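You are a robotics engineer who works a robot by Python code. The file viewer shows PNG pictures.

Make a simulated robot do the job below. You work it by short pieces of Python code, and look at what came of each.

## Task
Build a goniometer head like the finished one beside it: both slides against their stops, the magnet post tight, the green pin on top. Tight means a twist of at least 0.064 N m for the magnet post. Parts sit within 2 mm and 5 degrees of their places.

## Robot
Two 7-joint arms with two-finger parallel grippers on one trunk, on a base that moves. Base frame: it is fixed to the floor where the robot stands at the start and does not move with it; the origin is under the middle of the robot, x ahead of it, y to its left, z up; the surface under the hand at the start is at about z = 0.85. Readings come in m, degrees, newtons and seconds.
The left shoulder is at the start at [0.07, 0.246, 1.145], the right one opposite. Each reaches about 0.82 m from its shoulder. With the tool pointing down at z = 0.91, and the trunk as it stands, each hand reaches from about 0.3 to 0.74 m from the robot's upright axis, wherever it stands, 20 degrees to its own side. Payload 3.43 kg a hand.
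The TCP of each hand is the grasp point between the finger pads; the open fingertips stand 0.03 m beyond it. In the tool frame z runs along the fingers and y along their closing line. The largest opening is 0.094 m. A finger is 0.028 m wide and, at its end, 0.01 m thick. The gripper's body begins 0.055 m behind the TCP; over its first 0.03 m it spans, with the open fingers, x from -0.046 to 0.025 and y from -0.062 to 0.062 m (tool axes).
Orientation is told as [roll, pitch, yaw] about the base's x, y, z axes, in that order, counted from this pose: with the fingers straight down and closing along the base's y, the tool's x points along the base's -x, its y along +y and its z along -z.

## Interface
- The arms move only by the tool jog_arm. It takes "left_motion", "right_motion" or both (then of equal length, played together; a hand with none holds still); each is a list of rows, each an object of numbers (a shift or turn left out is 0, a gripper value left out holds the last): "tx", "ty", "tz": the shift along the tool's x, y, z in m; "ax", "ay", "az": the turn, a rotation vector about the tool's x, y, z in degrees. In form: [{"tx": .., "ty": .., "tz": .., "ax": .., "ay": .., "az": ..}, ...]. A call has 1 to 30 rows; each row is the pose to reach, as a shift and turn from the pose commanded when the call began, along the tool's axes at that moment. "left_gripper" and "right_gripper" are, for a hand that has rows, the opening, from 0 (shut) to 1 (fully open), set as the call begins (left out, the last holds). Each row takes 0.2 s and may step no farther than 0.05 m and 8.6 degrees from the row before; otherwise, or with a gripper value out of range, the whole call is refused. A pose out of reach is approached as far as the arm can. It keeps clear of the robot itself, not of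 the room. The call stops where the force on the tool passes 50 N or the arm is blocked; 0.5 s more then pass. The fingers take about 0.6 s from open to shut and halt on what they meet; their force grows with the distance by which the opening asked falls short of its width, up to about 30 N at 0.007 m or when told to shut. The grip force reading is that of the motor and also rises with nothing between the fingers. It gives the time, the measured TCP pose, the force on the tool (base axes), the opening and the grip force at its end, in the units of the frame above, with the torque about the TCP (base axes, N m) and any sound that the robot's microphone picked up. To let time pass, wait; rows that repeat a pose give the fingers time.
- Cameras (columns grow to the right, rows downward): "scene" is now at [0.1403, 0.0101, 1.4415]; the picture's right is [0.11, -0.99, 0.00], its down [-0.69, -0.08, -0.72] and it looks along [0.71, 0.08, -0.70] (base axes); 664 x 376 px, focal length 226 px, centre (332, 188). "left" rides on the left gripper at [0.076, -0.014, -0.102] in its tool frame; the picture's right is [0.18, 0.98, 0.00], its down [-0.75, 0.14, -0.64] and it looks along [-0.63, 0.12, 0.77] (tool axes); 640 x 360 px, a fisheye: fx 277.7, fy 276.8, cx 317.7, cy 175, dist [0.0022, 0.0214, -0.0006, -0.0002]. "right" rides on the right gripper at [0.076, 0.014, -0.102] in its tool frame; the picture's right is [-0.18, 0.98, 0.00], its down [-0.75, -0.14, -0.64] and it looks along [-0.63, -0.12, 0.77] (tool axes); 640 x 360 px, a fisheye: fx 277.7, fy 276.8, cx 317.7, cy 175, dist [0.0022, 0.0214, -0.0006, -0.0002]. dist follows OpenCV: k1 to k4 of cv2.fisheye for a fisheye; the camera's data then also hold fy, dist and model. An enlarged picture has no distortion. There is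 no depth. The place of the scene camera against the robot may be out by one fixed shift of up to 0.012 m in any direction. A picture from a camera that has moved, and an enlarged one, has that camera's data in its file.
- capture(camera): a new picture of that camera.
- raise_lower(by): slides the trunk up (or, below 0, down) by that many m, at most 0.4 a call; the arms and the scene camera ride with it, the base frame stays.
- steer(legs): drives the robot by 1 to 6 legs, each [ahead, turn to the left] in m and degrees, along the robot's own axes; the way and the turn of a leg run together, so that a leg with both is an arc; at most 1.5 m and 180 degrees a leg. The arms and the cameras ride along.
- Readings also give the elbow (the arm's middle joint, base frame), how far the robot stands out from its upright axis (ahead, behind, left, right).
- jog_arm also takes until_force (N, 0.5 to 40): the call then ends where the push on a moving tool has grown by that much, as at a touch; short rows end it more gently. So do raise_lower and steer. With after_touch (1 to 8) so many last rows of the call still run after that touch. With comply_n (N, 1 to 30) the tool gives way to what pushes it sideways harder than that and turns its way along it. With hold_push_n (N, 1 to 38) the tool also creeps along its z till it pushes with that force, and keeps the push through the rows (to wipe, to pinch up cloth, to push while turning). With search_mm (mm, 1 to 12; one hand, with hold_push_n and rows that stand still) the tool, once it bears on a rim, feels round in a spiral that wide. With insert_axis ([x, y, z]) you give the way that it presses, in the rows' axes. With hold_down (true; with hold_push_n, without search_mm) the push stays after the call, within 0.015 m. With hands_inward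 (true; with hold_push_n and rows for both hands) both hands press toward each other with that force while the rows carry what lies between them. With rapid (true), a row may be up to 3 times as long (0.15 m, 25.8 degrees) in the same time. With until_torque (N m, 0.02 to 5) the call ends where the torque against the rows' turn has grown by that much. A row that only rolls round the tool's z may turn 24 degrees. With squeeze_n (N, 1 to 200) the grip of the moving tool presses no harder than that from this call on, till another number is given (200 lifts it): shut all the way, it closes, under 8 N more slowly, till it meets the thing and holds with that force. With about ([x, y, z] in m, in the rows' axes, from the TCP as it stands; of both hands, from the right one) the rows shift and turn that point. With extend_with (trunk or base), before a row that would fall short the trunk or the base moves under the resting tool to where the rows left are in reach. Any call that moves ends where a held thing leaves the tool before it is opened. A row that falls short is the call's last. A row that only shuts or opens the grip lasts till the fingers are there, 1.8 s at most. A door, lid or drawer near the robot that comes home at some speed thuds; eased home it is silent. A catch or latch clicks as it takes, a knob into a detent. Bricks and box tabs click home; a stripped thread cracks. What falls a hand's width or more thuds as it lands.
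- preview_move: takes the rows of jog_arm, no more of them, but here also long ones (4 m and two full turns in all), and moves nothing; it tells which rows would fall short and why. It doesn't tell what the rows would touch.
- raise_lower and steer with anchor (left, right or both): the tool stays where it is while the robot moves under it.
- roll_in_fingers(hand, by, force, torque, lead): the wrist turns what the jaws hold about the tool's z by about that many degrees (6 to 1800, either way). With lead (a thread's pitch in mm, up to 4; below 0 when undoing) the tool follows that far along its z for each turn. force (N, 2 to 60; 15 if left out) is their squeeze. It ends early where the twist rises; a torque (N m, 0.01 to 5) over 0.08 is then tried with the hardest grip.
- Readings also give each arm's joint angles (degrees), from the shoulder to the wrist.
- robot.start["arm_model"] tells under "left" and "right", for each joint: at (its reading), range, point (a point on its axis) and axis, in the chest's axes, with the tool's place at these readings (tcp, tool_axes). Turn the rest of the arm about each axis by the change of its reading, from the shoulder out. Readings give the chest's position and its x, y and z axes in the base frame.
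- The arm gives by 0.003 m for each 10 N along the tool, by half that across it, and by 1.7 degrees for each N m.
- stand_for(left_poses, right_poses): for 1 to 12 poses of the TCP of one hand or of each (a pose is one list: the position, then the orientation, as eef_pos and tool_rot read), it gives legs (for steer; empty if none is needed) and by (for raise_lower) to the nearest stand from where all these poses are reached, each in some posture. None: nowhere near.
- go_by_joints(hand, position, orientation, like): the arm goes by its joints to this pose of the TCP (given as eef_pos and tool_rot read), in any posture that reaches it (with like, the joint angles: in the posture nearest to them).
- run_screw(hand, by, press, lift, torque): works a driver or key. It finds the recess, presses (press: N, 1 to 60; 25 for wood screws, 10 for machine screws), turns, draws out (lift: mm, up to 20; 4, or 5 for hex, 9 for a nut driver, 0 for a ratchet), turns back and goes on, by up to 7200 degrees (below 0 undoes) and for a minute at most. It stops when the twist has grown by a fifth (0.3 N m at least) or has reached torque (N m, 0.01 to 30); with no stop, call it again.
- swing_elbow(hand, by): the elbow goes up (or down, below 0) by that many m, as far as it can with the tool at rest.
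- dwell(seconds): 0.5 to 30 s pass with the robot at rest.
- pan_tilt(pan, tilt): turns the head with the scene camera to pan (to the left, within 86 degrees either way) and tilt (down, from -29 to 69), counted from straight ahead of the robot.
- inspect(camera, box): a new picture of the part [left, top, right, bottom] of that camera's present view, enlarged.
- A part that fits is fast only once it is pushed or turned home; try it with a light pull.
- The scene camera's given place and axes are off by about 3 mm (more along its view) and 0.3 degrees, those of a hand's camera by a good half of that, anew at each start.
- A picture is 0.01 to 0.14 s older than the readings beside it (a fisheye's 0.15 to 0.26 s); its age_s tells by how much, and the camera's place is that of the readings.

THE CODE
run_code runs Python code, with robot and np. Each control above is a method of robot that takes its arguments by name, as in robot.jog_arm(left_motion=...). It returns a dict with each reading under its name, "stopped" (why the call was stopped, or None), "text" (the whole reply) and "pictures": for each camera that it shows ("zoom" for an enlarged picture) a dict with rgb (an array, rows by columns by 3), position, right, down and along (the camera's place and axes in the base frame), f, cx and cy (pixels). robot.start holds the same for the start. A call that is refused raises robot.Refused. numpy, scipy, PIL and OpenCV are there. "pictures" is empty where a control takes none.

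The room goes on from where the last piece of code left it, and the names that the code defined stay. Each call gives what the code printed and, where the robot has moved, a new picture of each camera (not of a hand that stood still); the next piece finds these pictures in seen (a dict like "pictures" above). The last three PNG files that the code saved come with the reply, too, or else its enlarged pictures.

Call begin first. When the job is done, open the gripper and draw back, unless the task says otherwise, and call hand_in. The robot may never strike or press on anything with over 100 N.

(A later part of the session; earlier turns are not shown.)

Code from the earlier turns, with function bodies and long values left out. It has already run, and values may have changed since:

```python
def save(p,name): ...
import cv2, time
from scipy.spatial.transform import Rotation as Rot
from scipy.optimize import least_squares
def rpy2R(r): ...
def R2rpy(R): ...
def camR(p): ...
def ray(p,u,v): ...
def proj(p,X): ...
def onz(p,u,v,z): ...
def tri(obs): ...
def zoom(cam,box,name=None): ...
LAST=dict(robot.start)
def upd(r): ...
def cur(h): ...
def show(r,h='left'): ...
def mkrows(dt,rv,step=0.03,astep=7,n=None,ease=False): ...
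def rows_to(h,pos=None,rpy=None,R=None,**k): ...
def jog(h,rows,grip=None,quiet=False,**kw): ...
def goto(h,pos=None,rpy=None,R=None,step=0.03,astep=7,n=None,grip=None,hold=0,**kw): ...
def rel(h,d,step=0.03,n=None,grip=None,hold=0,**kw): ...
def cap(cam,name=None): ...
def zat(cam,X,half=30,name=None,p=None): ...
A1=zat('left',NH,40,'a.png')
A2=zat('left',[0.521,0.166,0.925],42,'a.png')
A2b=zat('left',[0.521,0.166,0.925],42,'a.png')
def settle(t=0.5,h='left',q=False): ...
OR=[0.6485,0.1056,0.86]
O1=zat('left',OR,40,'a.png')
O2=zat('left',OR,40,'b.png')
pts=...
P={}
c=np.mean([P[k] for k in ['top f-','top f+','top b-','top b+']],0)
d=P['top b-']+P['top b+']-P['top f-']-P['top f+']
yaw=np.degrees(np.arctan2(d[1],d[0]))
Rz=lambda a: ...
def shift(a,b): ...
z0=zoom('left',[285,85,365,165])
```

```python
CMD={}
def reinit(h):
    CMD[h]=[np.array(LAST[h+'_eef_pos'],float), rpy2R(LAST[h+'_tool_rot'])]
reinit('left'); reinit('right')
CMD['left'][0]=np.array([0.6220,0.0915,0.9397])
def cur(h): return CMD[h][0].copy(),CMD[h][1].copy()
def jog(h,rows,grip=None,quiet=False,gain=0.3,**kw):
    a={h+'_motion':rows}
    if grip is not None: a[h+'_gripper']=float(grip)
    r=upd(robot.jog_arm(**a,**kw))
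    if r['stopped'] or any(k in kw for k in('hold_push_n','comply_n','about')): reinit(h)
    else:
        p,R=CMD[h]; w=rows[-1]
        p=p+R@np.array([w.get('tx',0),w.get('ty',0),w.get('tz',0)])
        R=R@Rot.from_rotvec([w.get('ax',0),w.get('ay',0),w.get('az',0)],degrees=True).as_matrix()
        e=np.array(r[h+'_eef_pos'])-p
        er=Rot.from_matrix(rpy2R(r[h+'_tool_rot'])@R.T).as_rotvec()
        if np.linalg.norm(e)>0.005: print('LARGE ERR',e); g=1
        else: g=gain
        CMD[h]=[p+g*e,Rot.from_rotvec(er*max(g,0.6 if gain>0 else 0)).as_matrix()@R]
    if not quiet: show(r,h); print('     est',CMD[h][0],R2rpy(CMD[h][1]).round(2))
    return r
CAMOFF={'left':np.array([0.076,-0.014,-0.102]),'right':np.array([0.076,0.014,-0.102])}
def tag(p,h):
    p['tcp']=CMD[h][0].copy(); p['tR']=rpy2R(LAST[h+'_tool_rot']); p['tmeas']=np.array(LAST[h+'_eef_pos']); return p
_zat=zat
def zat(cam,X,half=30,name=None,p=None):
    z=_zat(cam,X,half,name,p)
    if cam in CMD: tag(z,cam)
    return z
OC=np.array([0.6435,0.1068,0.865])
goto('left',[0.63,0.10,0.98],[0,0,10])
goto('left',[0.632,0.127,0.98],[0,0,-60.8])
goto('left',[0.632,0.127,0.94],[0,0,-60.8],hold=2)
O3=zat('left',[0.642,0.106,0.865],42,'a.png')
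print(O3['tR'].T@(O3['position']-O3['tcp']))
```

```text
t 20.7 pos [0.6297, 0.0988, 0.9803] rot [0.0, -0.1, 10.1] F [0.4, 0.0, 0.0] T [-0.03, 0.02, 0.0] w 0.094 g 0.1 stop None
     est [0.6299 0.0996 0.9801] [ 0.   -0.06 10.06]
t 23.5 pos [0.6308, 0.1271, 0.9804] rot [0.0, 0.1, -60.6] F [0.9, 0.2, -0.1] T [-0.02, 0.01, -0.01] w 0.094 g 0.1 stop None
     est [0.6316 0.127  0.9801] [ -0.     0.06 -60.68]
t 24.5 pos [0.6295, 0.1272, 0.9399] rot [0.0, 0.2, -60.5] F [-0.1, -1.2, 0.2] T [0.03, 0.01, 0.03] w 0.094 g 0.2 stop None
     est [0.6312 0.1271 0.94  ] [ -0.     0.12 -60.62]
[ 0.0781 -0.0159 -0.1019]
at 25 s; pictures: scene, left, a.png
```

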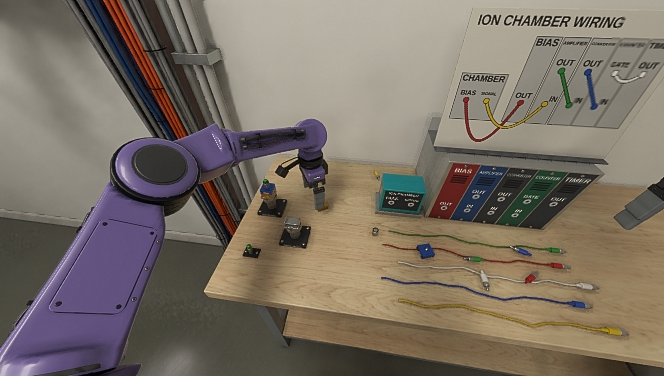

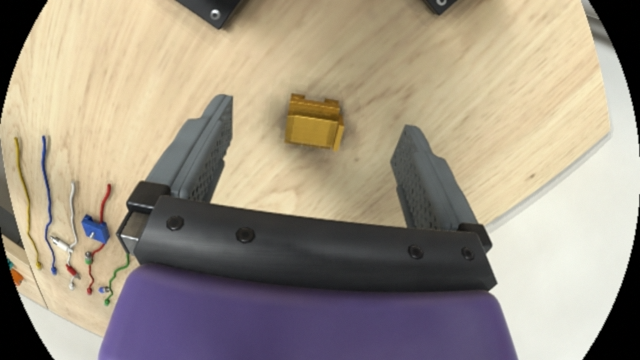

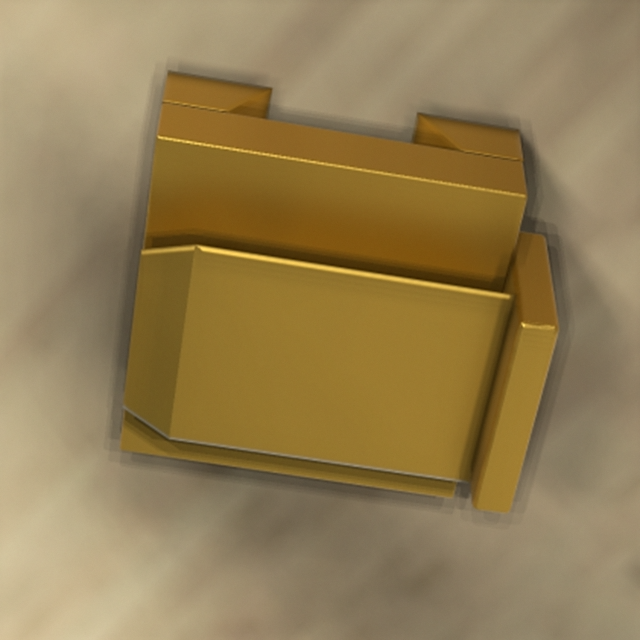

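```python
o3={'top f+':(158,137),'top b+':(526,196),'top f-':(121,450),'top b-':(455,497),'bot f+':(168,71),'rail+':(197,247),'rail-':(170,438),'nose+':(142,252),'nose-':(126,409),'st f+':(523,324),'st b+':(557,328),'st b-':(512,512),'st f-':(476,510)}
OBS=[]  # (view, name, u, v)
for k,(a,b) in pts.items(): OBS+= [('O1','o '+k,*a),('O2','o '+k,*b)]
for k,a in o3.items(): OBS.append(('O3','o '+k,*a))
hp={'pl--':((192,37),(629,187)),'pl-+':((614,124),(530,501)),'pl+-':((151,377),(264,116)),'plb--':((200,3),(624,147)),
'rail-':((229,151),(551,254)),'rail+':((198,363),(329,210)),'nose-':((169,152),(543,197)),'nose+':((150,326),(362,165)),
'st--':((567,246),(475,537)),'st-+':((602,250),(471,560)),'st++':((551,451),(265,527)),'st+-':((514,445),(270,503))}
for k,(a,b) in hp.items(): OBS+= [('A1','h '+k,*a),('A2','h '+k,*b)]
VIEWS=dict(O1=O1,O2=O2,O3=O3,A1=A1,A2=A2)
def corr(p,dc,dr,dv=np.zeros(3)):
    q=dict(p); R=camR(p); q['position']=np.array(p['position'])+R@dc+dv
    R2=R@Rot.from_rotvec(dr).as_matrix(); q['right'],q['down'],q['along']=R2.T; return q
def bundle(OBS,VIEWS):
    names=sorted(set(o[1] for o in OBS)); vs=sorted(set(o[0] for o in OBS))
    X0=np.array([tri([(VIEWS[o[0]],o[2],o[3]) for o in OBS if o[1]==n])[0] for n in names])
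    def f(x):
        dc=x[:3]*1e-3; dr=np.radians(x[3:6]); dv=x[6:6+6*len(vs)].reshape(-1,6); X=X0+x[6+6*len(vs):].reshape(-1,3)*1e-3
        cs={v:corr(VIEWS[v],dc,dr+np.radians(dv[i,3:]),dv[i,:3]*1e-3) for i,v in enumerate(vs)}
        r=[(proj(cs[o[0]],X[names.index(o[1])])-o[2:4])/2.0 for o in OBS]
        return np.concatenate(r+[x[:3]/1.3,x[3:6]/0.15,(dv[:,:3]/0.9).ravel(),(dv[:,3:]/0.07).ravel()])
    s=least_squares(f,np.zeros(6+6*len(vs)+3*len(names)))
    x=s.x; X=X0+x[6+6*len(vs):].reshape(-1,3)*1e-3
    print('dc',x[:3],'dr',x[3:6],'rms',np.sqrt(np.mean(s.fun**2)))
    for i,v in enumerate(vs): print(v,x[6+6*i:12+6*i].round(2))
    return dict(zip(names,X)),x[:3]*1e-3,np.radians(x[3:6])
PB,DC,DR=bundle(OBS,VIEWS)
P={k[2:]:v for k,v in PB.items() if k[0]=='o'}
c=np.mean([P[k] for k in ['top f-','top f+','top b-','top b+']],0)
d=P['top b-']+P['top b+']-P['top f-']-P['top f+']; yaw=np.degrees(np.arctan2(d[1],d[0])); print(c,yaw)
for k in P: print(k,P[k],(Rz(yaw).T@(P[k]-c)*1000).round(1))
for k,v in PB.items():
    if k[0]=='h': print(k,v)
```

```text
dc [-0.0601 -0.1537 -0.1286] dr [-0.0796  0.0914  0.0811] rms 0.4998317812024491
A1 [-0.43 -0.44  0.    0.   -0.   -0.01]
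A2 [ 0.43  0.44 -0.   -0.01 -0.01  0.01]
O1 [-0.32 -0.27  0.48 -0.01 -0.    0.06]
O2 [ 0.01  0.28 -0.5   0.    0.05 -0.11]
O3 [ 0.31 -0.01  0.02 -0.   -0.02  0.07]
[0.6415 0.1063 0.8654] 29.67230276033263
bot f+ [0.6171 0.113  0.8512] [-17.9  17.9 -14.2]
bot f- [0.635  0.0821 0.8506] [-17.6 -17.8 -14.9]
nose+ [0.6219 0.1049 0.8711] [-17.8   8.5   5.7]
nose- [0.6304 0.09   0.8713] [-17.7  -8.7   5.8]
rail+ [0.6251 0.1093 0.8724] [-12.8  10.7   7. ]
rail- [0.6357 0.0906 0.8725] [-12.9 -10.8   7. ]
st b+ [0.6547 0.1262 0.8773] [21.3 10.8 11.9]
st b- [0.6655 0.1079 0.8771] [ 21.7 -10.5  11.7]
st f+ [0.6519 0.1245 0.8773] [18.  10.7 11.8]
st f- [0.6624 0.1061 0.8774] [ 18.1 -10.6  12. ]
top b+ [0.648  0.1304 0.8655] [17.6 17.7  0. ]
top b- [0.6658 0.0998 0.8652] [ 17.9 -17.7  -0.2]
top f+ [0.6173 0.1128 0.8655] [-17.8  17.6   0.1]
top f- [0.6349 0.0822 0.8655] [-17.7 -17.6   0.1]
h nose+ [0.5204 0.1486 0.9232]
h nose- [0.503  0.1491 0.9227]
h pl+- [0.5299 0.1486 0.9165]
h pl-+ [0.4951 0.189  0.9169]
h pl-- [0.4941 0.1496 0.9171]
h plb-- [0.4939 0.1495 0.9091]
h rail+ [0.5229 0.1535 0.9241]
h rail- [0.5012 0.1544 0.9239]
h st++ [0.5237 0.1886 0.9285]
h st+- [0.5236 0.1849 0.9289]
h st-+ [0.5021 0.1889 0.9289]
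h st-- [0.5023 0.1857 0.9289]
at 25 s; pictures: none, as the robot has not moved
```

```python
goto('left',[0.6431,0.1072,0.925],[0,0,-60.5],grip=0.62,hold=2)
goto('left',[0.6431,0.1072,0.8855],[0,0,-60.5],step=0.01,until_force=6,hold=1)
O4=zat('left',[0.642,0.106,0.865],65,'a.png')
zs=zat('scene',[0.642,0.106,0.865],25,'b.png')
```

```text
t 25.5 pos [0.6424, 0.1068, 0.9256] rot [0.0, 0.2, -60.5] F [-1.1, 0.5, -0.3] T [0.03, -0.04, 0.01] w 0.0582 g 0.1 stop None
     est [0.6429 0.1071 0.9252] [  0.     0.12 -60.5 ]
t 27.8 pos [0.6434, 0.1081, 0.8857] rot [0.0, 0.2, -60.5] F [0.6, -0.2, 0.3] T [0.0, 0.01, 0.0] w 0.0582 g 0.0 stop None
     est [0.6432 0.1075 0.8856] [  0.     0.12 -60.5 ]
at 28 s; pictures: scene, left, a.png, b.png
```

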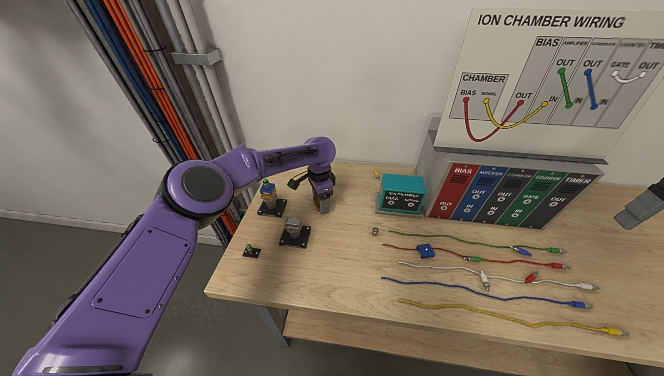

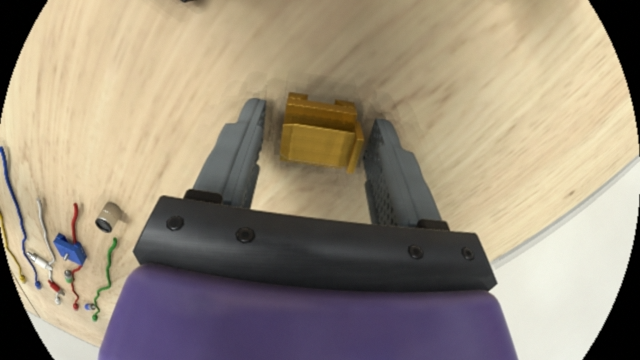

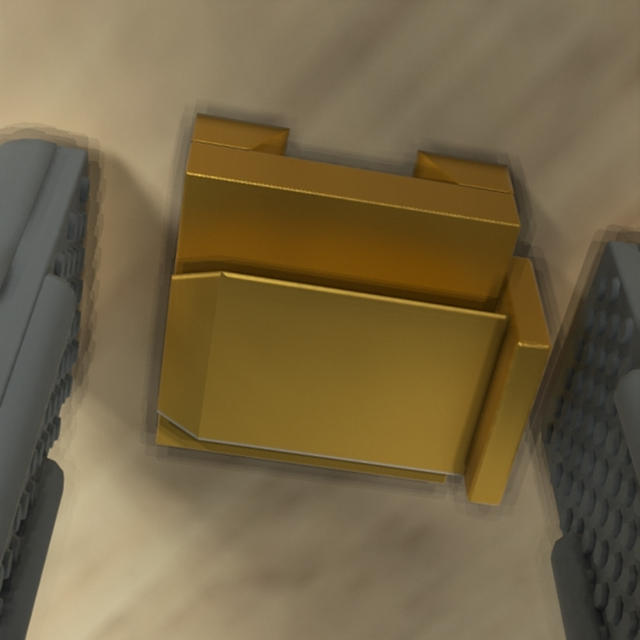

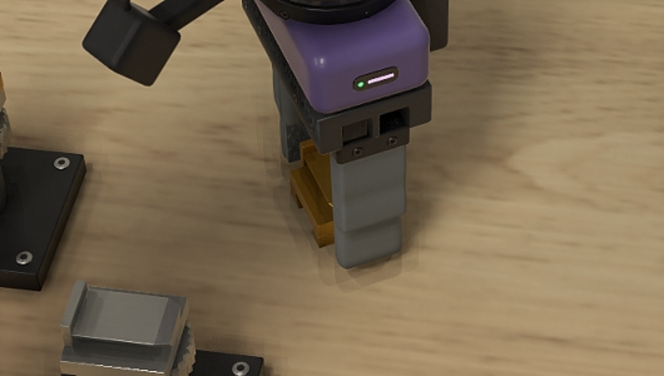

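```python
Z=[dict(tz=0)]
jog('left',Z*2,grip=0.0,squeeze_n=6)
jog('left',Z*4,grip=0.0,squeeze_n=25)
O5=zat('left',[0.642,0.106,0.865],65,'a.png')
rel('left',[0,0,0.03],step=0.01,hold=2)
O6=zat('left',[0.642,0.106,0.895],65,'b.png')
```

```text
t 29.7 pos [0.6432, 0.1078, 0.8855] rot [0.0, 0.2, -60.5] F [-0.3, 0.5, 0.6] T [-0.01, -0.02, 0.01] w 0.0398 g 4.4 stop None
     est [0.6432 0.1076 0.8855] [  0.     0.17 -60.5 ]
t 30.6 pos [0.6432, 0.1077, 0.8855] rot [0.0, 0.2, -60.5] F [-0.8, -0.8, 0.1] T [-0.03, -0.02, -0.02] w 0.0396 g 23.6 stop None
     est [0.6432 0.1076 0.8855] [ -0.     0.19 -60.5 ]
t 31.7 pos [0.6426, 0.1067, 0.9155] rot [0.0, 0.2, -60.5] F [0.6, 0.9, -2.3] T [0.02, 0.02, 0.01] w 0.0396 g 23.6 stop None
     est [0.643  0.1073 0.9155] [ -0.     0.19 -60.5 ]
at 32 s; pictures: scene, left, a.png, b.png
```

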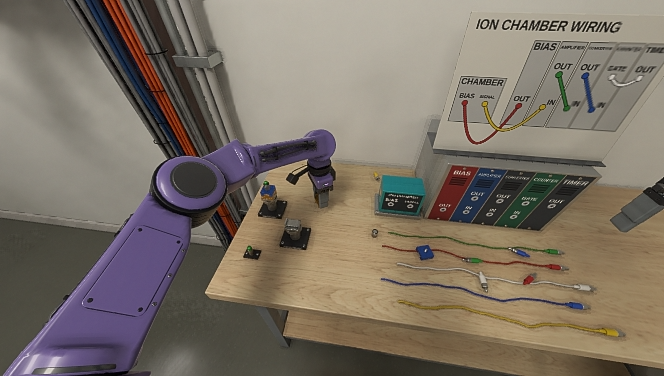

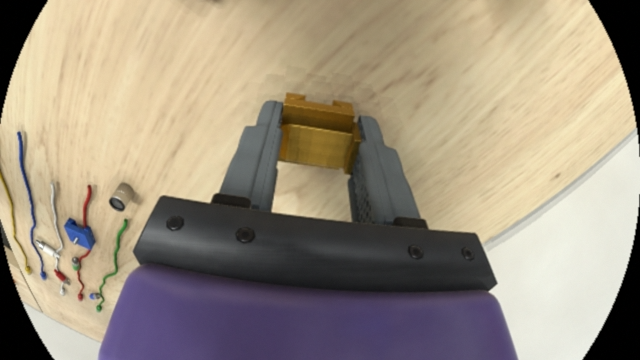

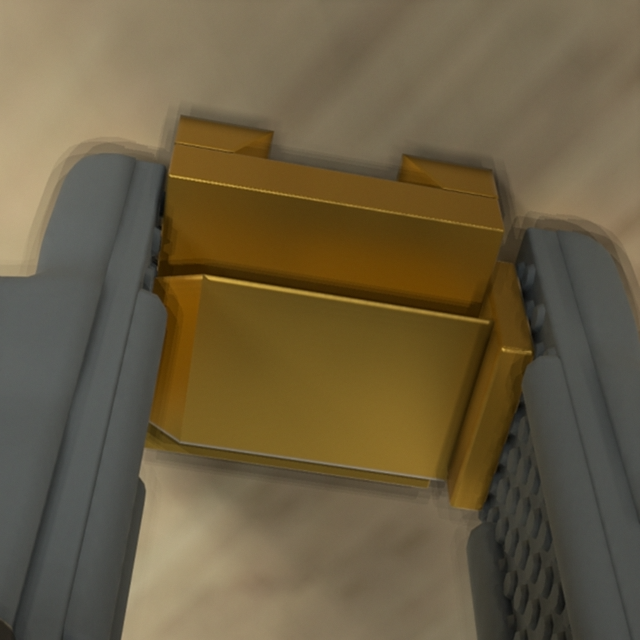

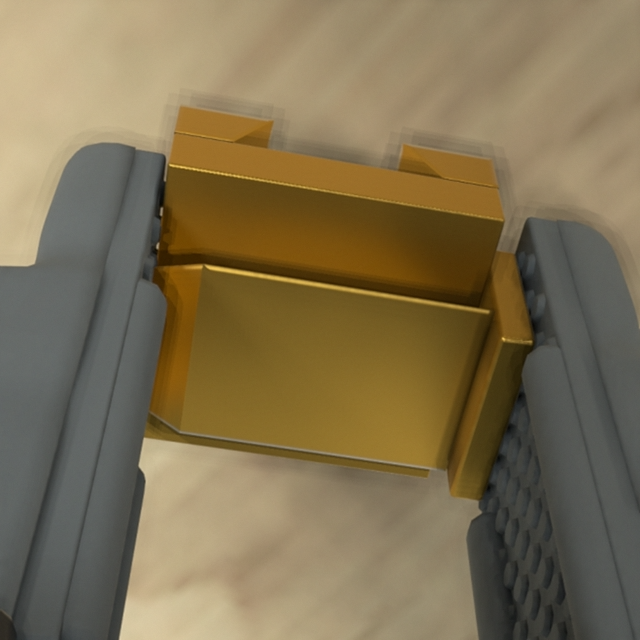

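```python
def fitpose(obs,t0,yaw0,tilt_sig=1.0,zfix=None,sig=2.0,verbose=True):
    # obs: list of (view, modelpt mm, u, v)
    def f(x):
        R=Rot.from_euler('xyz',x[3:],degrees=True).as_matrix(); t=x[:3]*1e-3
        r=[(proj(p,t+R@(np.array(m)*1e-3))-[u,v])/sig for p,m,u,v in obs]
        r.append(x[3:5]/tilt_sig)
        if zfix is not None: r.append([(x[2]-zfix*1e3)/0.1])
        return np.concatenate(r)
    s=least_squares(f,np.r_[np.array(t0)*1e3,0,0,yaw0]); x=s.x
    if verbose: print('fit',x.round(2),'rms',np.sqrt(np.mean(s.fun**2)).round(2))
    return x[:3]*1e-3,Rot.from_euler('xyz',x[3:],degrees=True).as_matrix()
b=17.8
o6=[((-b,b,0),179,105),((b,b,0),492,157),((-b,b,15),168,165),((b,b,15),502,220),((-12.9,10.8,22),205,265),((-12.9,-10.8,22),180,432),
((18.1,10.7,26.9),502,339),((21.4,10.7,26.9),533,343),((18.1,-10.7,26.9),450,495),((21.4,-10.7,26.9),479,499),((b,-b,15),428,477)]
t,R=fitpose([(O6,*o) for o in o6],[0.6415,0.106,0.88],29.5,tilt_sig=2)
for v in (O3,O4,O5,O6): print(v['tR'].T@(v['position']-v['tcp']), Rot.from_matrix(v['tR'].T@camR(v)).as_euler('xyz',degrees=True))
def intool(p,t,R,h='left'):
    return p['tR'].T@(t-p['position'])+CAMOFF[h], p['tR'].T@R
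GT,GR=intool(O6,t,R); print(GT,GR)
for u,v in[(273,120),(403,144)]:
    print(R.T@(onz(O6,u,v,t[2])-t)*1000)
goto('left',[0.60,0.10,0.985],[0,0,-70])
goto('left',[0.5125,0.115,0.985],[0,0,-91.4],hold=2)
H1=zat('left',[0.5125,0.145,0.935],75,'a.png')
```

```text
fit [641.34 104.27 878.18   0.44   0.36  29.77] rms 0.47
[ 0.0781 -0.0159 -0.1019] [-40.0803   0.0051  79.4167]
[ 0.0758 -0.0149 -0.1015] [-40.1688  -0.009   79.4321]
[ 0.0754 -0.0153 -0.1014] [-40.1705  -0.019   79.4333]
[ 0.0759 -0.0154 -0.1007] [-40.0361   0.0324  79.3738]
[-0.0019 -0.0016  0.0361] [[ 0.0047  1.     -0.0042]
 [ 1.     -0.0047  0.0063]
 [ 0.0063 -0.0042 -1.    ]]
[-7.356  17.7484 -0.1825]
[ 7.6551 17.5817 -0.0873]
t 33.1 pos [0.6047, 0.0997, 0.9793] rot [0.3, -0.5, -69.4] F [0.3, 0.2, 0.8] T [0.0, 0.03, -0.01] w 0.0099 g 0.1 stop stopped in row 3 (left hand): the held thing left the tool; the commanded pose is now the measured one
     est [0.6047 0.0997 0.9793] [  0.3  -0.5 -69.4]
t 34.7 pos [0.5122, 0.1172, 0.9836] rot [0.2, -0.2, -91.6] F [-0.4, -0.7, -0.8] T [0.02, -0.01, 0.01] w 0.0 g 23.9 stop None
     est [0.5124 0.1157 0.9846] [  0.12  -0.12 -91.52]
at 35 s; pictures: scene, left, a.png
```

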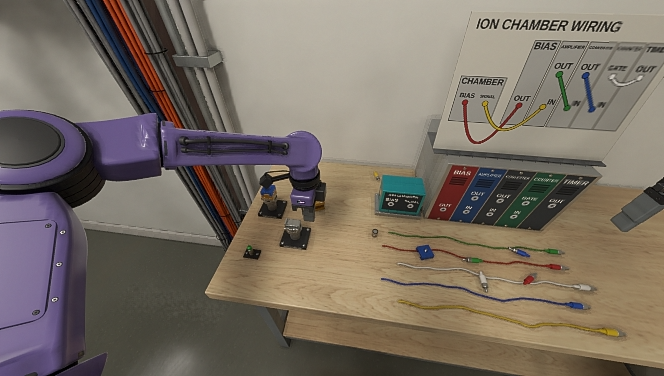

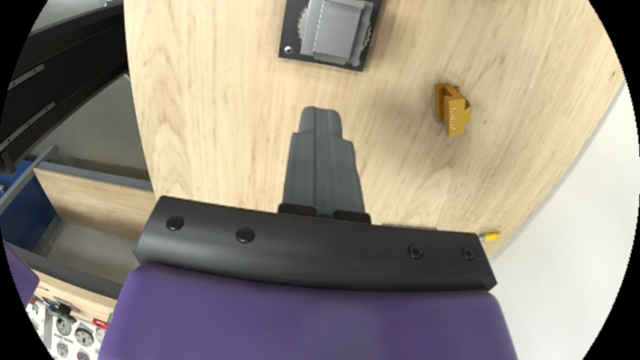

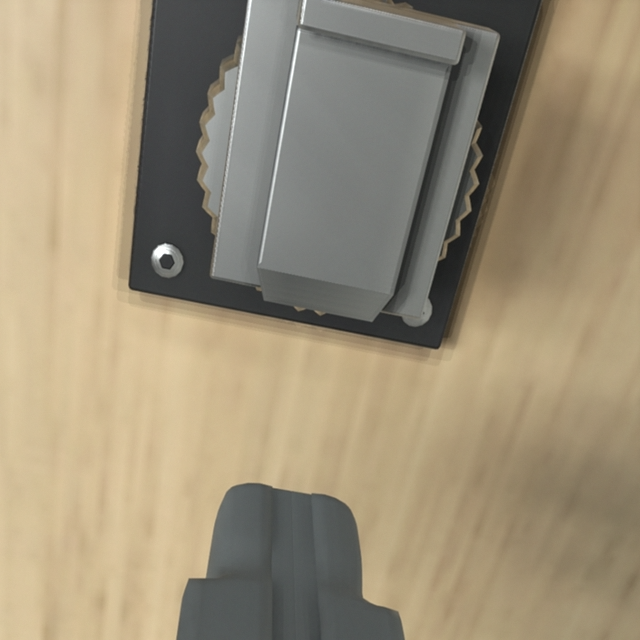

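```python
print(LAST['text'])
p=cap('left')
X=onz(p,452,108,0.868); print(X)
zz=zat('left',X,36,'a.png')
zs=zat('scene',X,22,'b.png')
```

```text
clock: 34.7
left_eef_pos: [0.5122, 0.1172, 0.9836]
left_tool_rot: [0.2, -0.2, -91.6]
left_wrist_force: [-0.4, -0.7, -0.8]
left_mean force: [-1.22, 0.37, 0.42]
left_torque: [0.02, -0.01, 0.01]
left_width: 0.0
left_grasp_force: 23.9
left_joint angles: [123.6, 27.2, 52.4, 96.6, -37.6, -81.1, -14.6]
left_elbow: [0.3051, 0.3569, 1.2813]
right_eef_pos: [0.4469, -0.5317, 1.1285]
right_tool_rot: [0.0, -0.1, -0.1]
right_wrist_force: [0.2, -0.9, 0.3]
right_mean force: [0.25, -0.02, -0.13]
right_torque: [0.0, 0.03, -0.02]
right_width: 0.0941
right_grasp_force: 0.1
right_joint angles: [156.2, 9.5, -40.0, 84.5, 33.3, -84.9, -18.5]
right_elbow: [0.2046, -0.3117, 1.3975]
left joints allow a turn about the tool's z of: [210.0, -240.0]
trunk travel left (down, up): [-0.729, 0.111]
robot x, y, heading: [0.0005, 0.0025, -0.2]
stands out: [0.568, 0.272, 0.435, 0.595]
chest position: [0.0007, 0.0, 1.1474]
chest axes: [[1.0, 0.0, -0.0006], [0.0, 1.0, 0.0003], [0.0006, -0.0003, 1.0]]
head pan, tilt: [6.5, 44.1]
[0.6379 0.1113 0.868 ]
at 35 s; pictures: a.png, b.png
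```

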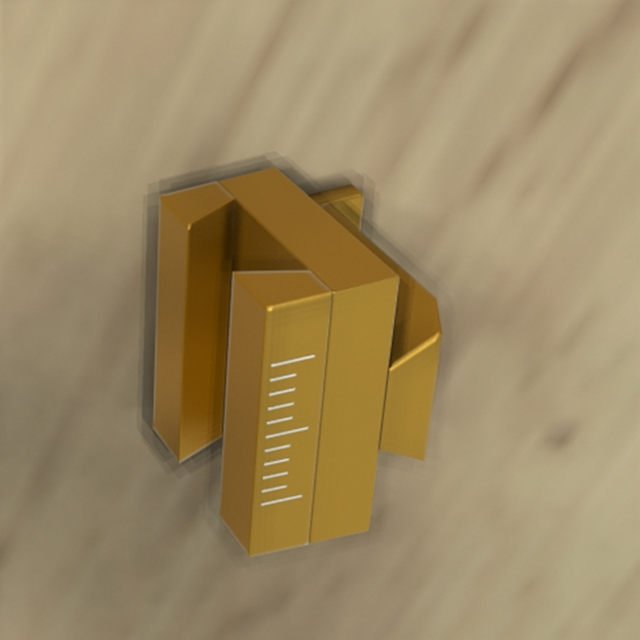

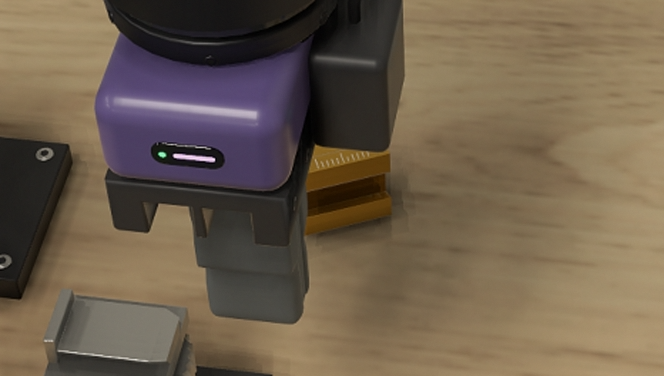

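```python
Ry=lambda a: Rot.from_euler('y',a,degrees=True).as_matrix()
Rx=lambda a: Rot.from_euler('x',a,degrees=True).as_matrix()
def standing(m): return Ry(90)@np.array(m,float)+[0,0,21.7]
ob=[((-b,b,0),268,308),((-b,b,15),398,279),((-b,-b,0),250,556),((-b,-b,15),369,531),((b,b,0),161,196),((b,b,15),277,168),((-b,8.6,20.8),440,332),((-b,-8.6,20.8),424,460)]
t,R=fitpose([(zz,standing(m),u,v) for m,u,v in ob],[0.63,0.11,0.85],10,tilt_sig=2,zfix=0.8505)
ST,SR=t,R
print('slab centre',t+R@standing((0,0,9))*1e-3)
sc=cap('scene')
for n,uv in [('table FL',(206,293)),('table front',(600,357)),('chamber FL',(376,213)),('chamber FR',(424,217)),('post',(375,236)),('red end',(383,246)),('white end',(398,264)),('blue end',(382,279)),('yellow end',(398,301))]:
    print(n,onz(sc,*uv,0.85))
def prev(h,seq):
    p,Rc=cur(h); rows=[]
    for pos,R in seq:
        dt=Rc.T@(np.array(pos)-p); rv=Rot.from_matrix(Rc.T@R).as_rotvec(degrees=True)
        rows.append(dict(tx=dt[0],ty=dt[1],tz=dt[2],ax=rv[0],ay=rv[1],az=rv[2]))
    r=robot.preview_move(**{h+'_motion':[{k:float(v) for k,v in w.items()} for w in rows]}); print(r['text'])
for yw in (0,-45,-90):
    print('yaw',yw)
    prev('left',[([0.45,0.04,0.95],rpy2R([0,0,yw])),([0.45,0.04,0.89],rpy2R([0,45,yw])),([0.45,0.04,0.89],rpy2R([0,0,yw])),([0.45,0.04,0.88],rpy2R([0,-45,yw]))])
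```

```text
fit [626.   108.28 850.47   0.09  -0.08  24.17] rms 0.99
slab centre [0.6342 0.1119 0.8722]
table FL [0.3303 0.356  0.85  ]
table front [ 0.299  -0.5483  0.85  ]
chamber FL [ 0.6454 -0.0834  0.85  ]
chamber FR [ 0.646  -0.2424  0.85  ]
post [ 0.5522 -0.0779  0.85  ]
red end [ 0.5193 -0.1008  0.85  ]
white end [ 0.466  -0.1399  0.85  ]
blue end [ 0.4177 -0.0933  0.85  ]
yellow end [ 0.3658 -0.1304  0.85  ]
yaw 0
every row is in reach
yaw -45
every row is in reach
yaw -90
every row is in reach
at 35 s; pictures: scene
```

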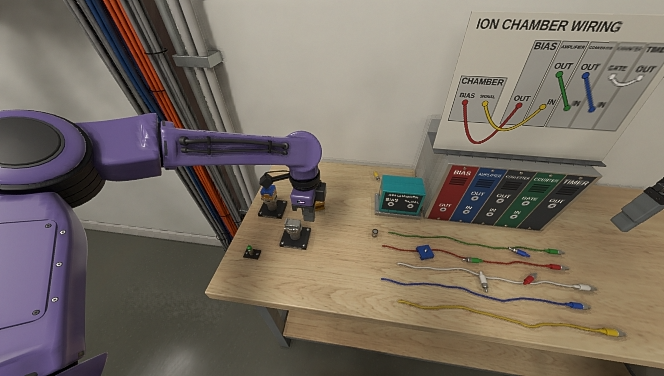

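```python
def safe(r):
    if r['stopped']: raise RuntimeError(r['stopped'])
    return r
safe(goto('left',[0.60,0.09,0.99],[0,0,-30],grip=0.62,squeeze_n=200))
safe(goto('left',[0.6342,0.1119,0.96],[0,0,24.2],hold=1))
safe(goto('left',[0.6342,0.1119,0.925],[0,0,24.2],hold=2))
Q1=zat('left',[0.634,0.112,0.875],55,'a.png')
safe(goto('left',[0.6342,0.1119,0.891],[0,0,24.2],step=0.01,until_force=6,hold=1))
Q2=zat('left',[0.634,0.112,0.875],65,'b.png')
```

```text
t 37.1 pos [0.5997, 0.0907, 0.9913] rot [0.2, -0.1, -29.9] F [1.0, -0.1, 0.8] T [0.02, -0.02, 0.05] w 0.0587 g 0.0 stop None
     est [0.5999 0.0902 0.9904] [  0.12  -0.06 -29.94]
t 39.2 pos [0.6329, 0.1123, 0.9602] rot [0.0, -0.3, 24.5] F [0.4, 0.0, 0.1] T [0.03, -0.01, -0.01] w 0.0587 g 0.1 stop None
     est [0.6338 0.112  0.9601] [ 0.   -0.18 24.38]
t 40.2 pos [0.6333, 0.1116, 0.9241] rot [0.3, 0.2, 24.1] F [0.7, 0.2, -0.1] T [-0.03, -0.02, -0.04] w 0.0587 g 0.1 stop None
     est [0.6339 0.1118 0.9247] [ 0.18  0.12 24.14]
t 42.2 pos [0.6343, 0.1123, 0.8915] rot [-0.1, 0.2, 24.2] F [0.2, -0.3, -0.6] T [0.03, 0.02, -0.01] w 0.0587 g 0.0 stop None
     est [0.6342 0.112  0.8911] [-0.06  0.12 24.2 ]
at 42 s; pictures: scene, left, a.png, b.png
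```

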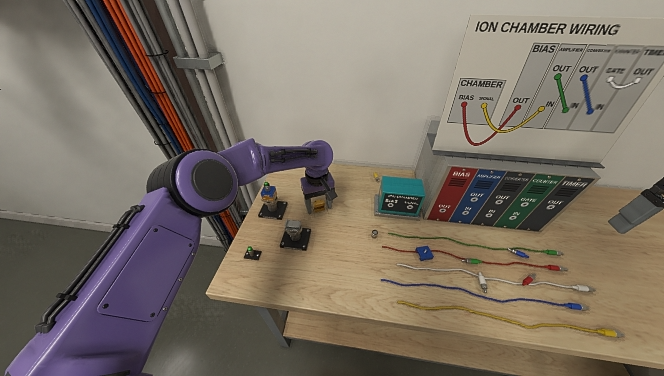

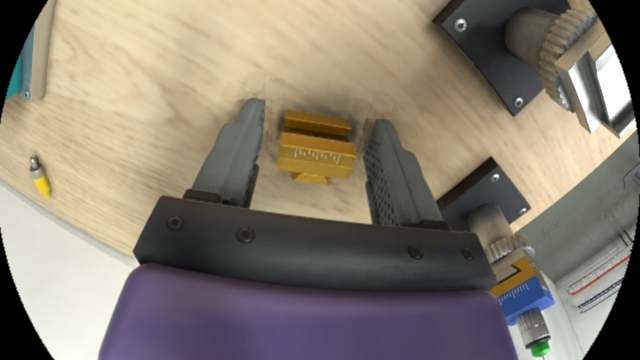

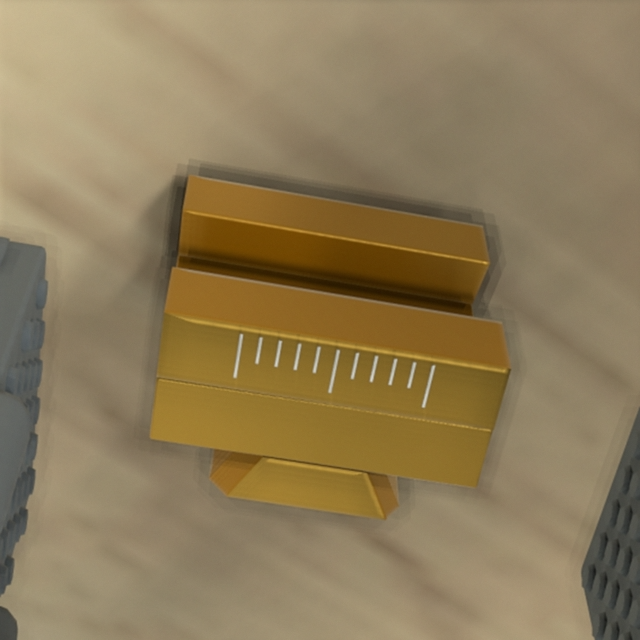

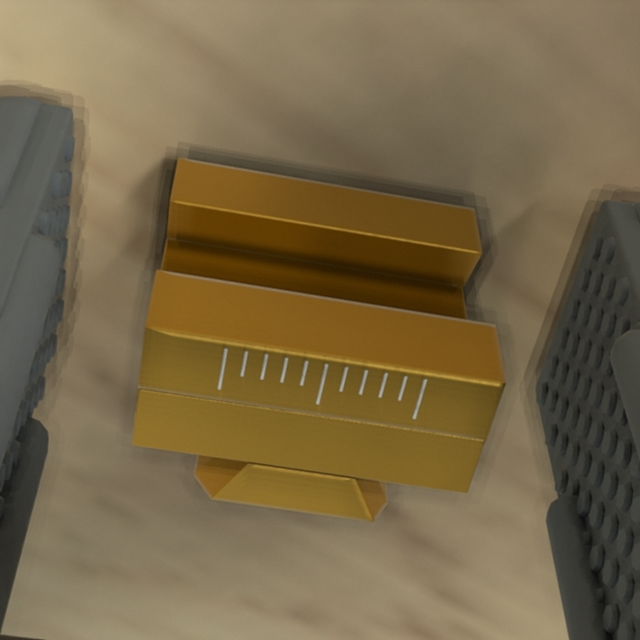

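```python
def mf(r,h='left'): return np.array(r.get(h+'_mean force',r[h+'_wrist_force']))
r=settle(1.0,q=True); print('free',mf(r))
jog('left',Z*2,grip=0.0,squeeze_n=6)
jog('left',Z*4,grip=0.0,squeeze_n=10)
r=settle(1.0,q=True); print('gripped',mf(r))
for i in range(4):
    r=jog('left',[dict(tz=0.001)]*5,gain=0,quiet=True); print(i,r['left_eef_pos'],mf(r),r['left_torque'],r['left_width'],r['left_grasp_force'],r['stopped'])
Q3=zat('left',[0.634,0.112,0.875],65,'a.png')
```

```text
free [-0.08  0.15  0.13]
t 45.8 pos [0.6352, 0.1125, 0.8911] rot [0.0, 0.2, 24.2] F [-0.5, 0.2, 1.0] T [0.01, 0.0, 0.01] w 0.036 g 5.6 stop None
     est [0.6345 0.1122 0.8911] [-0.02  0.17 24.2 ]
t 46.7 pos [0.6352, 0.1125, 0.8911] rot [0.0, 0.3, 24.2] F [-1.6, 0.7, -0.4] T [-0.02, 0.01, 0.01] w 0.036 g 9.2 stop None
     est [0.6347 0.1123 0.8911] [-0.01  0.25 24.2 ]
gripped [-0.28  0.56  0.33]
0 [0.6352, 0.1124, 0.8911] [-0.25  0.18  2.18] [0.0, 0.0, 0.01] 0.036 9.2 None
1 [0.6351, 0.1125, 0.8911] [ 0.04 -0.71  4.1 ] [-0.03, 0.04, 0.02] 0.036 9.3 None
2 [0.6351, 0.1126, 0.8911] [ 0.03 -1.15  6.17] [0.0, 0.02, 0.02] 0.036 8.6 None
3 [0.635, 0.1126, 0.8911] [ 0.01 -1.13  7.83] [0.0, 0.02, 0.03] 0.036 9.6 None
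at 52 s; pictures: scene, left, a.png
```

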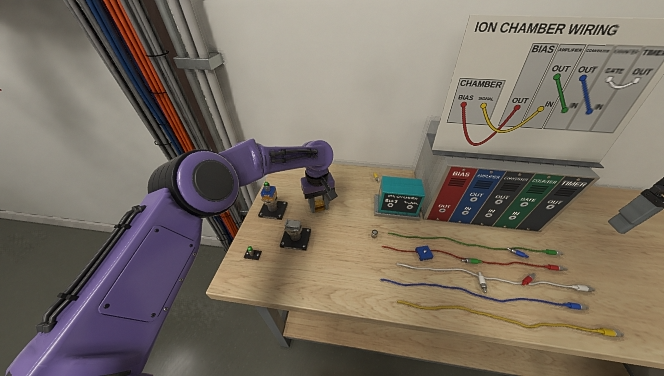

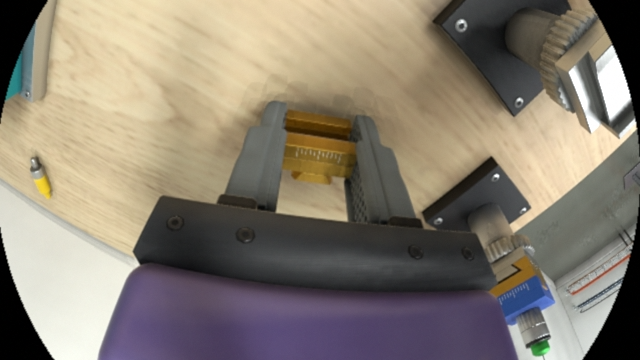

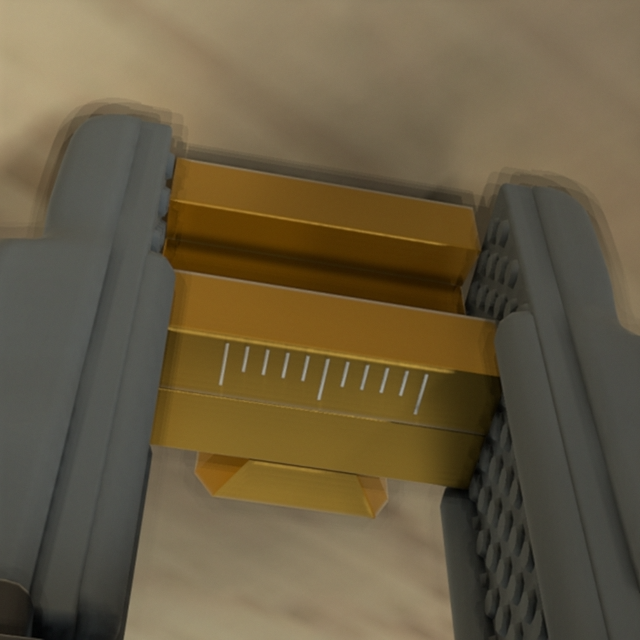

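```python
jog('left',[dict(tz=-0.002),dict(tz=-0.004),dict(tz=-0.004)],gain=0)
jog('left',Z*3,grip=0.0,squeeze_n=200)
ZG=cur('left')[0][2]; print('ZG',ZG)
safe(rel('left',[0,0,0.004],step=0.002,hold=2))
r=settle(2.0,q=True); print('weight',mf(r))
safe(rel('left',[0,0,0.011],step=0.005))
safe(goto('left',[0.60,0.035,ZG+0.015],[0,0,0],step=0.01,astep=3))
safe(goto('left',[0.46,0.03,ZG+0.015],[0,0,0],step=0.012,hold=2))
Q4=zat('left',[0.46,0.03,0.89],65,'a.png')
```

```text
t 53.1 pos [0.6332, 0.113, 0.8912] rot [0.0, 0.3, 24.2] F [-0.3, 0.7, 1.3] T [0.02, 0.01, -0.03] w 0.036 g 8.9 stop None
     est [0.6347 0.1123 0.8911] [-0.01  0.25 24.2 ]
t 53.8 pos [0.6334, 0.1129, 0.8912] rot [0.0, 0.3, 24.2] F [-0.1, -0.5, 0.0] T [0.03, -0.01, 0.02] w 0.0358 g 29.5 stop None
     est [0.6343 0.1125 0.8911] [-0.    0.28 24.2 ]
ZG 0.89114715
t 54.8 pos [0.6339, 0.1122, 0.8935] rot [0.0, 0.3, 24.2] F [0.2, 0.3, -1.2] T [-0.03, 0.0, 0.03] w 0.0358 g 29.7 stop None
     est [0.6342 0.1124 0.8947] [-0.    0.29 24.2 ]
weight [-0.01 -0.15 -1.77]
t 57.9 pos [0.635, 0.1111, 0.9043] rot [0.0, 0.3, 24.2] F [-0.7, 0.3, -2.0] T [-0.02, -0.01, 0.01] w 0.0358 g 29.4 stop None
     est [0.6344 0.112  0.9052] [-0.   0.3 24.2]
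t 60.1 pos [0.5994, 0.035, 0.9062] rot [0.2, 0.0, 0.1] F [-0.1, -0.3, -1.8] T [0.02, 0.02, 0.01] w 0.0358 g 30.1 stop None
     est [0.5998 0.035  0.9062] [0.12 0.   0.06]
t 63.1 pos [0.4592, 0.0315, 0.9067] rot [0.1, 0.0, 0.2] F [-0.7, -0.3, -1.4] T [0.0, 0.01, 0.01] w 0.0358 g 29.7 stop None
     est [0.4598 0.0304 0.9063] [0.06 0.   0.12]
at 63 s; pictures: scene, left, a.png
```

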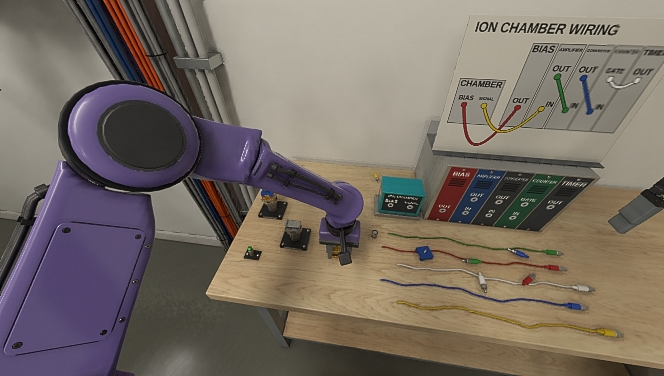

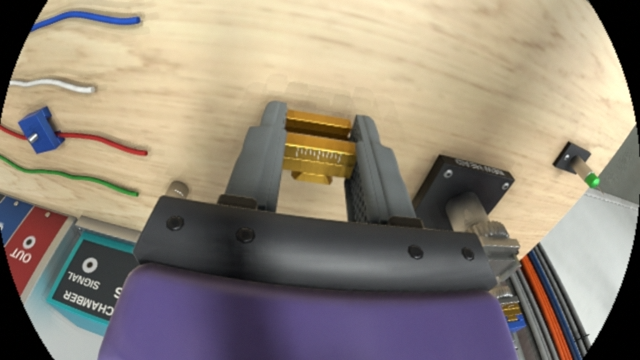

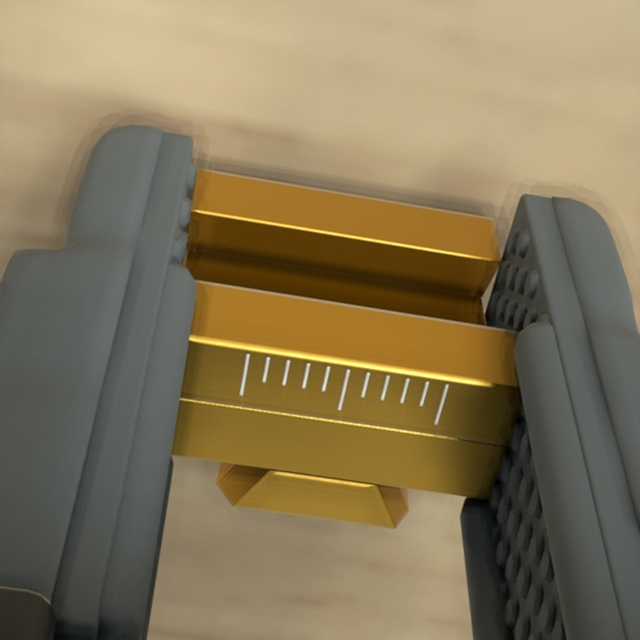

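```python
safe(goto('left',[0.46,0.03,ZG+0.003],[0,0,0],step=0.004,hold=1))
for i in range(8):
    r=jog('left',[dict(tz=0.001)]*4,gain=0,quiet=True); f=mf(r); print(i,cur('left')[0],r['left_eef_pos'],f)
    if f[2]>0.3: break
jog('left',Z*4,grip=0.60)
safe(rel('left',[0,0,0.035],step=0.01))
safe(goto('left',[0.4835+0.02,0.03,0.8859+0.03],[0,45,0],step=0.01,astep=5,hold=2))
Q5=zat('left',[0.46,0.03,0.872],55,'a.png')
print(LAST['text'])
```

```text
t 64.2 pos [0.4594, 0.0289, 0.8943] rot [-0.3, 0.0, -0.3] F [0.6, 0.3, -1.7] T [0.0, 0.03, 0.03] w 0.0358 g 29.5 stop None
     est [0.4598 0.0297 0.8942] [-0.18  0.   -0.18]
0 [0.4598 0.0297 0.8932] [0.4589, 0.0299, 0.893] [ 0.35  0.42 -2.14]
1 [0.4598 0.0297 0.8922] [0.4602, 0.0283, 0.8916] [ 0.28  0.03 -1.66]
2 [0.4598 0.0297 0.8912] [0.4608, 0.0301, 0.8909] [-0.55  0.28 -1.67]
3 [0.4598 0.0297 0.8902] [0.4608, 0.03, 0.8909] [-0.27  0.23 -0.06]
4 [0.4598 0.0297 0.8892] [0.4608, 0.03, 0.8908] [0.47 0.82 2.76]
t 70.8 pos [0.4609, 0.0298, 0.8907] rot [-0.3, 0.0, -0.2] F [0.4, -0.7, -1.0] T [-0.01, -0.01, 0.0] w 0.0571 g 0.1 stop None
     est [0.4601 0.0297 0.8896] [-0.25  0.   -0.19]
t 72.0 pos [0.4588, 0.0299, 0.9247] rot [-0.3, 0.0, -0.2] F [0.3, -0.4, 0.5] T [-0.01, 0.01, -0.01] w 0.0571 g 0.1 stop None
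     est [0.4597 0.0298 0.9247] [-0.28  0.   -0.2 ]
t 74.7 pos [0.5022, 0.0284, 0.9155] rot [0.0, 44.6, 0.1] F [0.8, 0.2, 0.3] T [0.02, -0.01, -0.01] w 0.0571 g 0.1 stop None
     est [0.5031 0.0295 0.9158] [ 0.   44.76  0.06]
clock: 74.7
left_eef_pos: [0.5022, 0.0284, 0.9155]
left_tool_rot: [0.0, 44.6, 0.1]
left_wrist_force: [0.8, 0.2, 0.3]
left_mean force: [0.68, 0.2, 0.89]
left_torque: [0.02, -0.01, -0.01]
left_width: 0.0571
left_grasp_force: 0.1
left_joint angles: [93.9, -10.0, 39.2, 32.3, 33.0, -138.0, 82.9]
left_elbow: [0.3545, 0.175, 1.1511]
right_eef_pos: [0.4455, -0.5328, 1.1303]
right_tool_rot: [0.0, -0.1, -0.1]
right_wrist_force: [-0.7, 0.0, 0.0]
right_mean force: [0.3, 0.13, -0.06]
right_torque: [-0.02, -0.03, -0.03]
right_width: 0.0941
right_grasp_force: 0.0
right_joint angles: [155.9, 9.5, -40.0, 85.0, 33.1, -83.8, -19.0]
right_elbow: [0.2032, -0.3128, 1.4035]
left joints allow a turn about the tool's z of: [280.0, -100.0]
trunk travel left (down, up): [-0.734, 0.106]
robot x, y, heading: [0.0005, 0.0025, -0.2]
stands out: [0.687, 0.272, 0.309, 0.595]
chest position: [0.0, -0.0, 1.1538]
chest axes: [[1.0, 0.0, 0.0], [0.0, 1.0, 0.0002], [0.0, -0.0002, 1.0]]
head pan, tilt: [6.5, 44.1]
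at 75 s; pictures: scene, left, a.png
```

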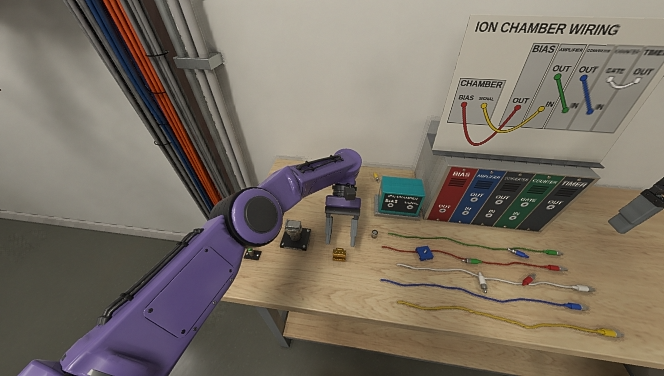

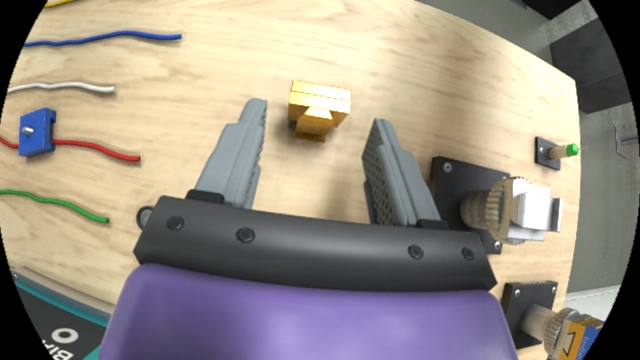

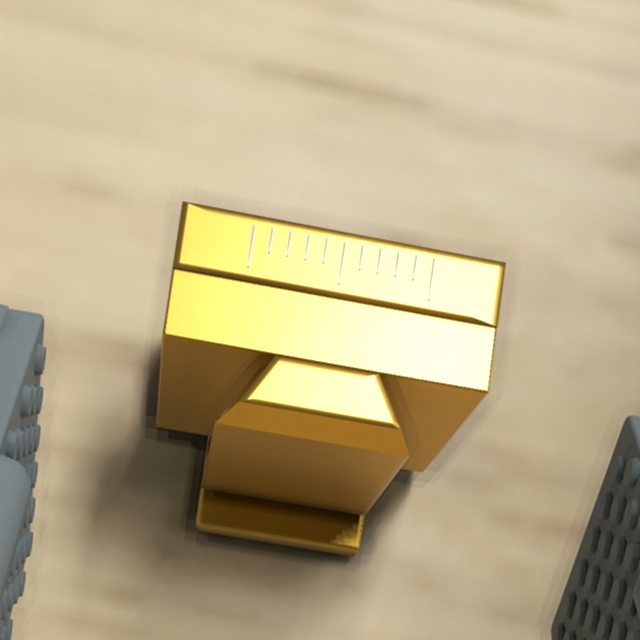

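```python
ob=[((-b,-b,0),184,202),((-b,b,0),505,262),((-b,-b,15),165,335),((-b,b,15),489,391),((b,-b,15),157,428),((b,b,15),424,470),((21.4,-10.7,26.9),197,529),((21.4,10.7,26.9),357,554)]
t,R=fitpose([(Q5,standing(m),u,v) for m,u,v in ob],[0.451,0.03,0.85],0,tilt_sig=2,zfix=0.8505)
tip=t+R@standing((7.5,0,11.5))*1e-3; print('tip',tip, 'cam offset',Q5['tR'].T@(Q5['position']-Q5['tcp']))
tip[:2]=0.5*(tip[:2]+[0.4625,0.030])
T45=tip+0.03*np.array([0.7071,0,0.7071]); print(T45)
safe(goto('left',T45+[0.008,0,0.008],[0,45,0],step=0.006))
safe(goto('left',T45,[0,45,0],step=0.003,until_force=4,hold=1))
jog('left',Z*2,grip=0.0,squeeze_n=6)
jog('left',Z*4,grip=0.0,squeeze_n=200)
Q6=zoom('left',[250,70,390,210],'a.png')
safe(rel('left',[0,0,0.004],step=0.002,hold=2))
r=settle(2.0,q=True); print('weight',mf(r))
Q7=zoom('left',[250,70,390,210],'b.png')
```

```text
fit [453.33  29.53 850.47   0.05   0.66   0.19] rms 0.67
tip [0.465  0.0296 0.8645] cam offset [ 0.0752 -0.0145 -0.1018]
[0.485  0.0298 0.8857]
t 76.2 pos [0.4941, 0.0306, 0.8917] rot [0.1, 45.3, 0.2] F [-1.0, 0.2, 1.3] T [0.0, 0.01, 0.03] w 0.0571 g 0.1 stop None
     est [0.4933 0.03   0.8931] [ 0.06 45.18  0.12]
t 77.7 pos [0.4851, 0.0292, 0.8869] rot [0.3, 44.8, 0.2] F [0.5, -0.8, 0.6] T [0.03, 0.02, 0.04] w 0.0571 g 0.0 stop None
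     est [0.485  0.0296 0.8861] [ 0.18 44.88  0.12]
t 79.9 pos [0.4849, 0.029, 0.887] rot [0.3, 44.9, 0.1] F [-0.6, 1.3, 1.1] T [-0.03, -0.02, -0.02] w 0.0358 g 8.6 stop None
     est [0.485  0.0294 0.8864] [ 0.25 44.89  0.11]
t 80.8 pos [0.4849, 0.029, 0.887] rot [0.3, 44.9, 0.1] F [-0.2, 0.7, 0.8] T [-0.02, 0.02, -0.03] w 0.0355 g 29.0 stop None
     est [0.4849 0.0293 0.8866] [ 0.28 44.9   0.1 ]
t 81.7 pos [0.4851, 0.0304, 0.8892] rot [0.3, 44.9, 0.1] F [0.4, 0.6, -1.8] T [-0.04, -0.01, 0.05] w 0.0355 g 29.2 stop None
     est [0.485  0.0296 0.8901] [ 0.29 44.9   0.1 ]
weight [ 0.    0.05 -1.54]
at 84 s; pictures: scene, left, a.png, b.png
```

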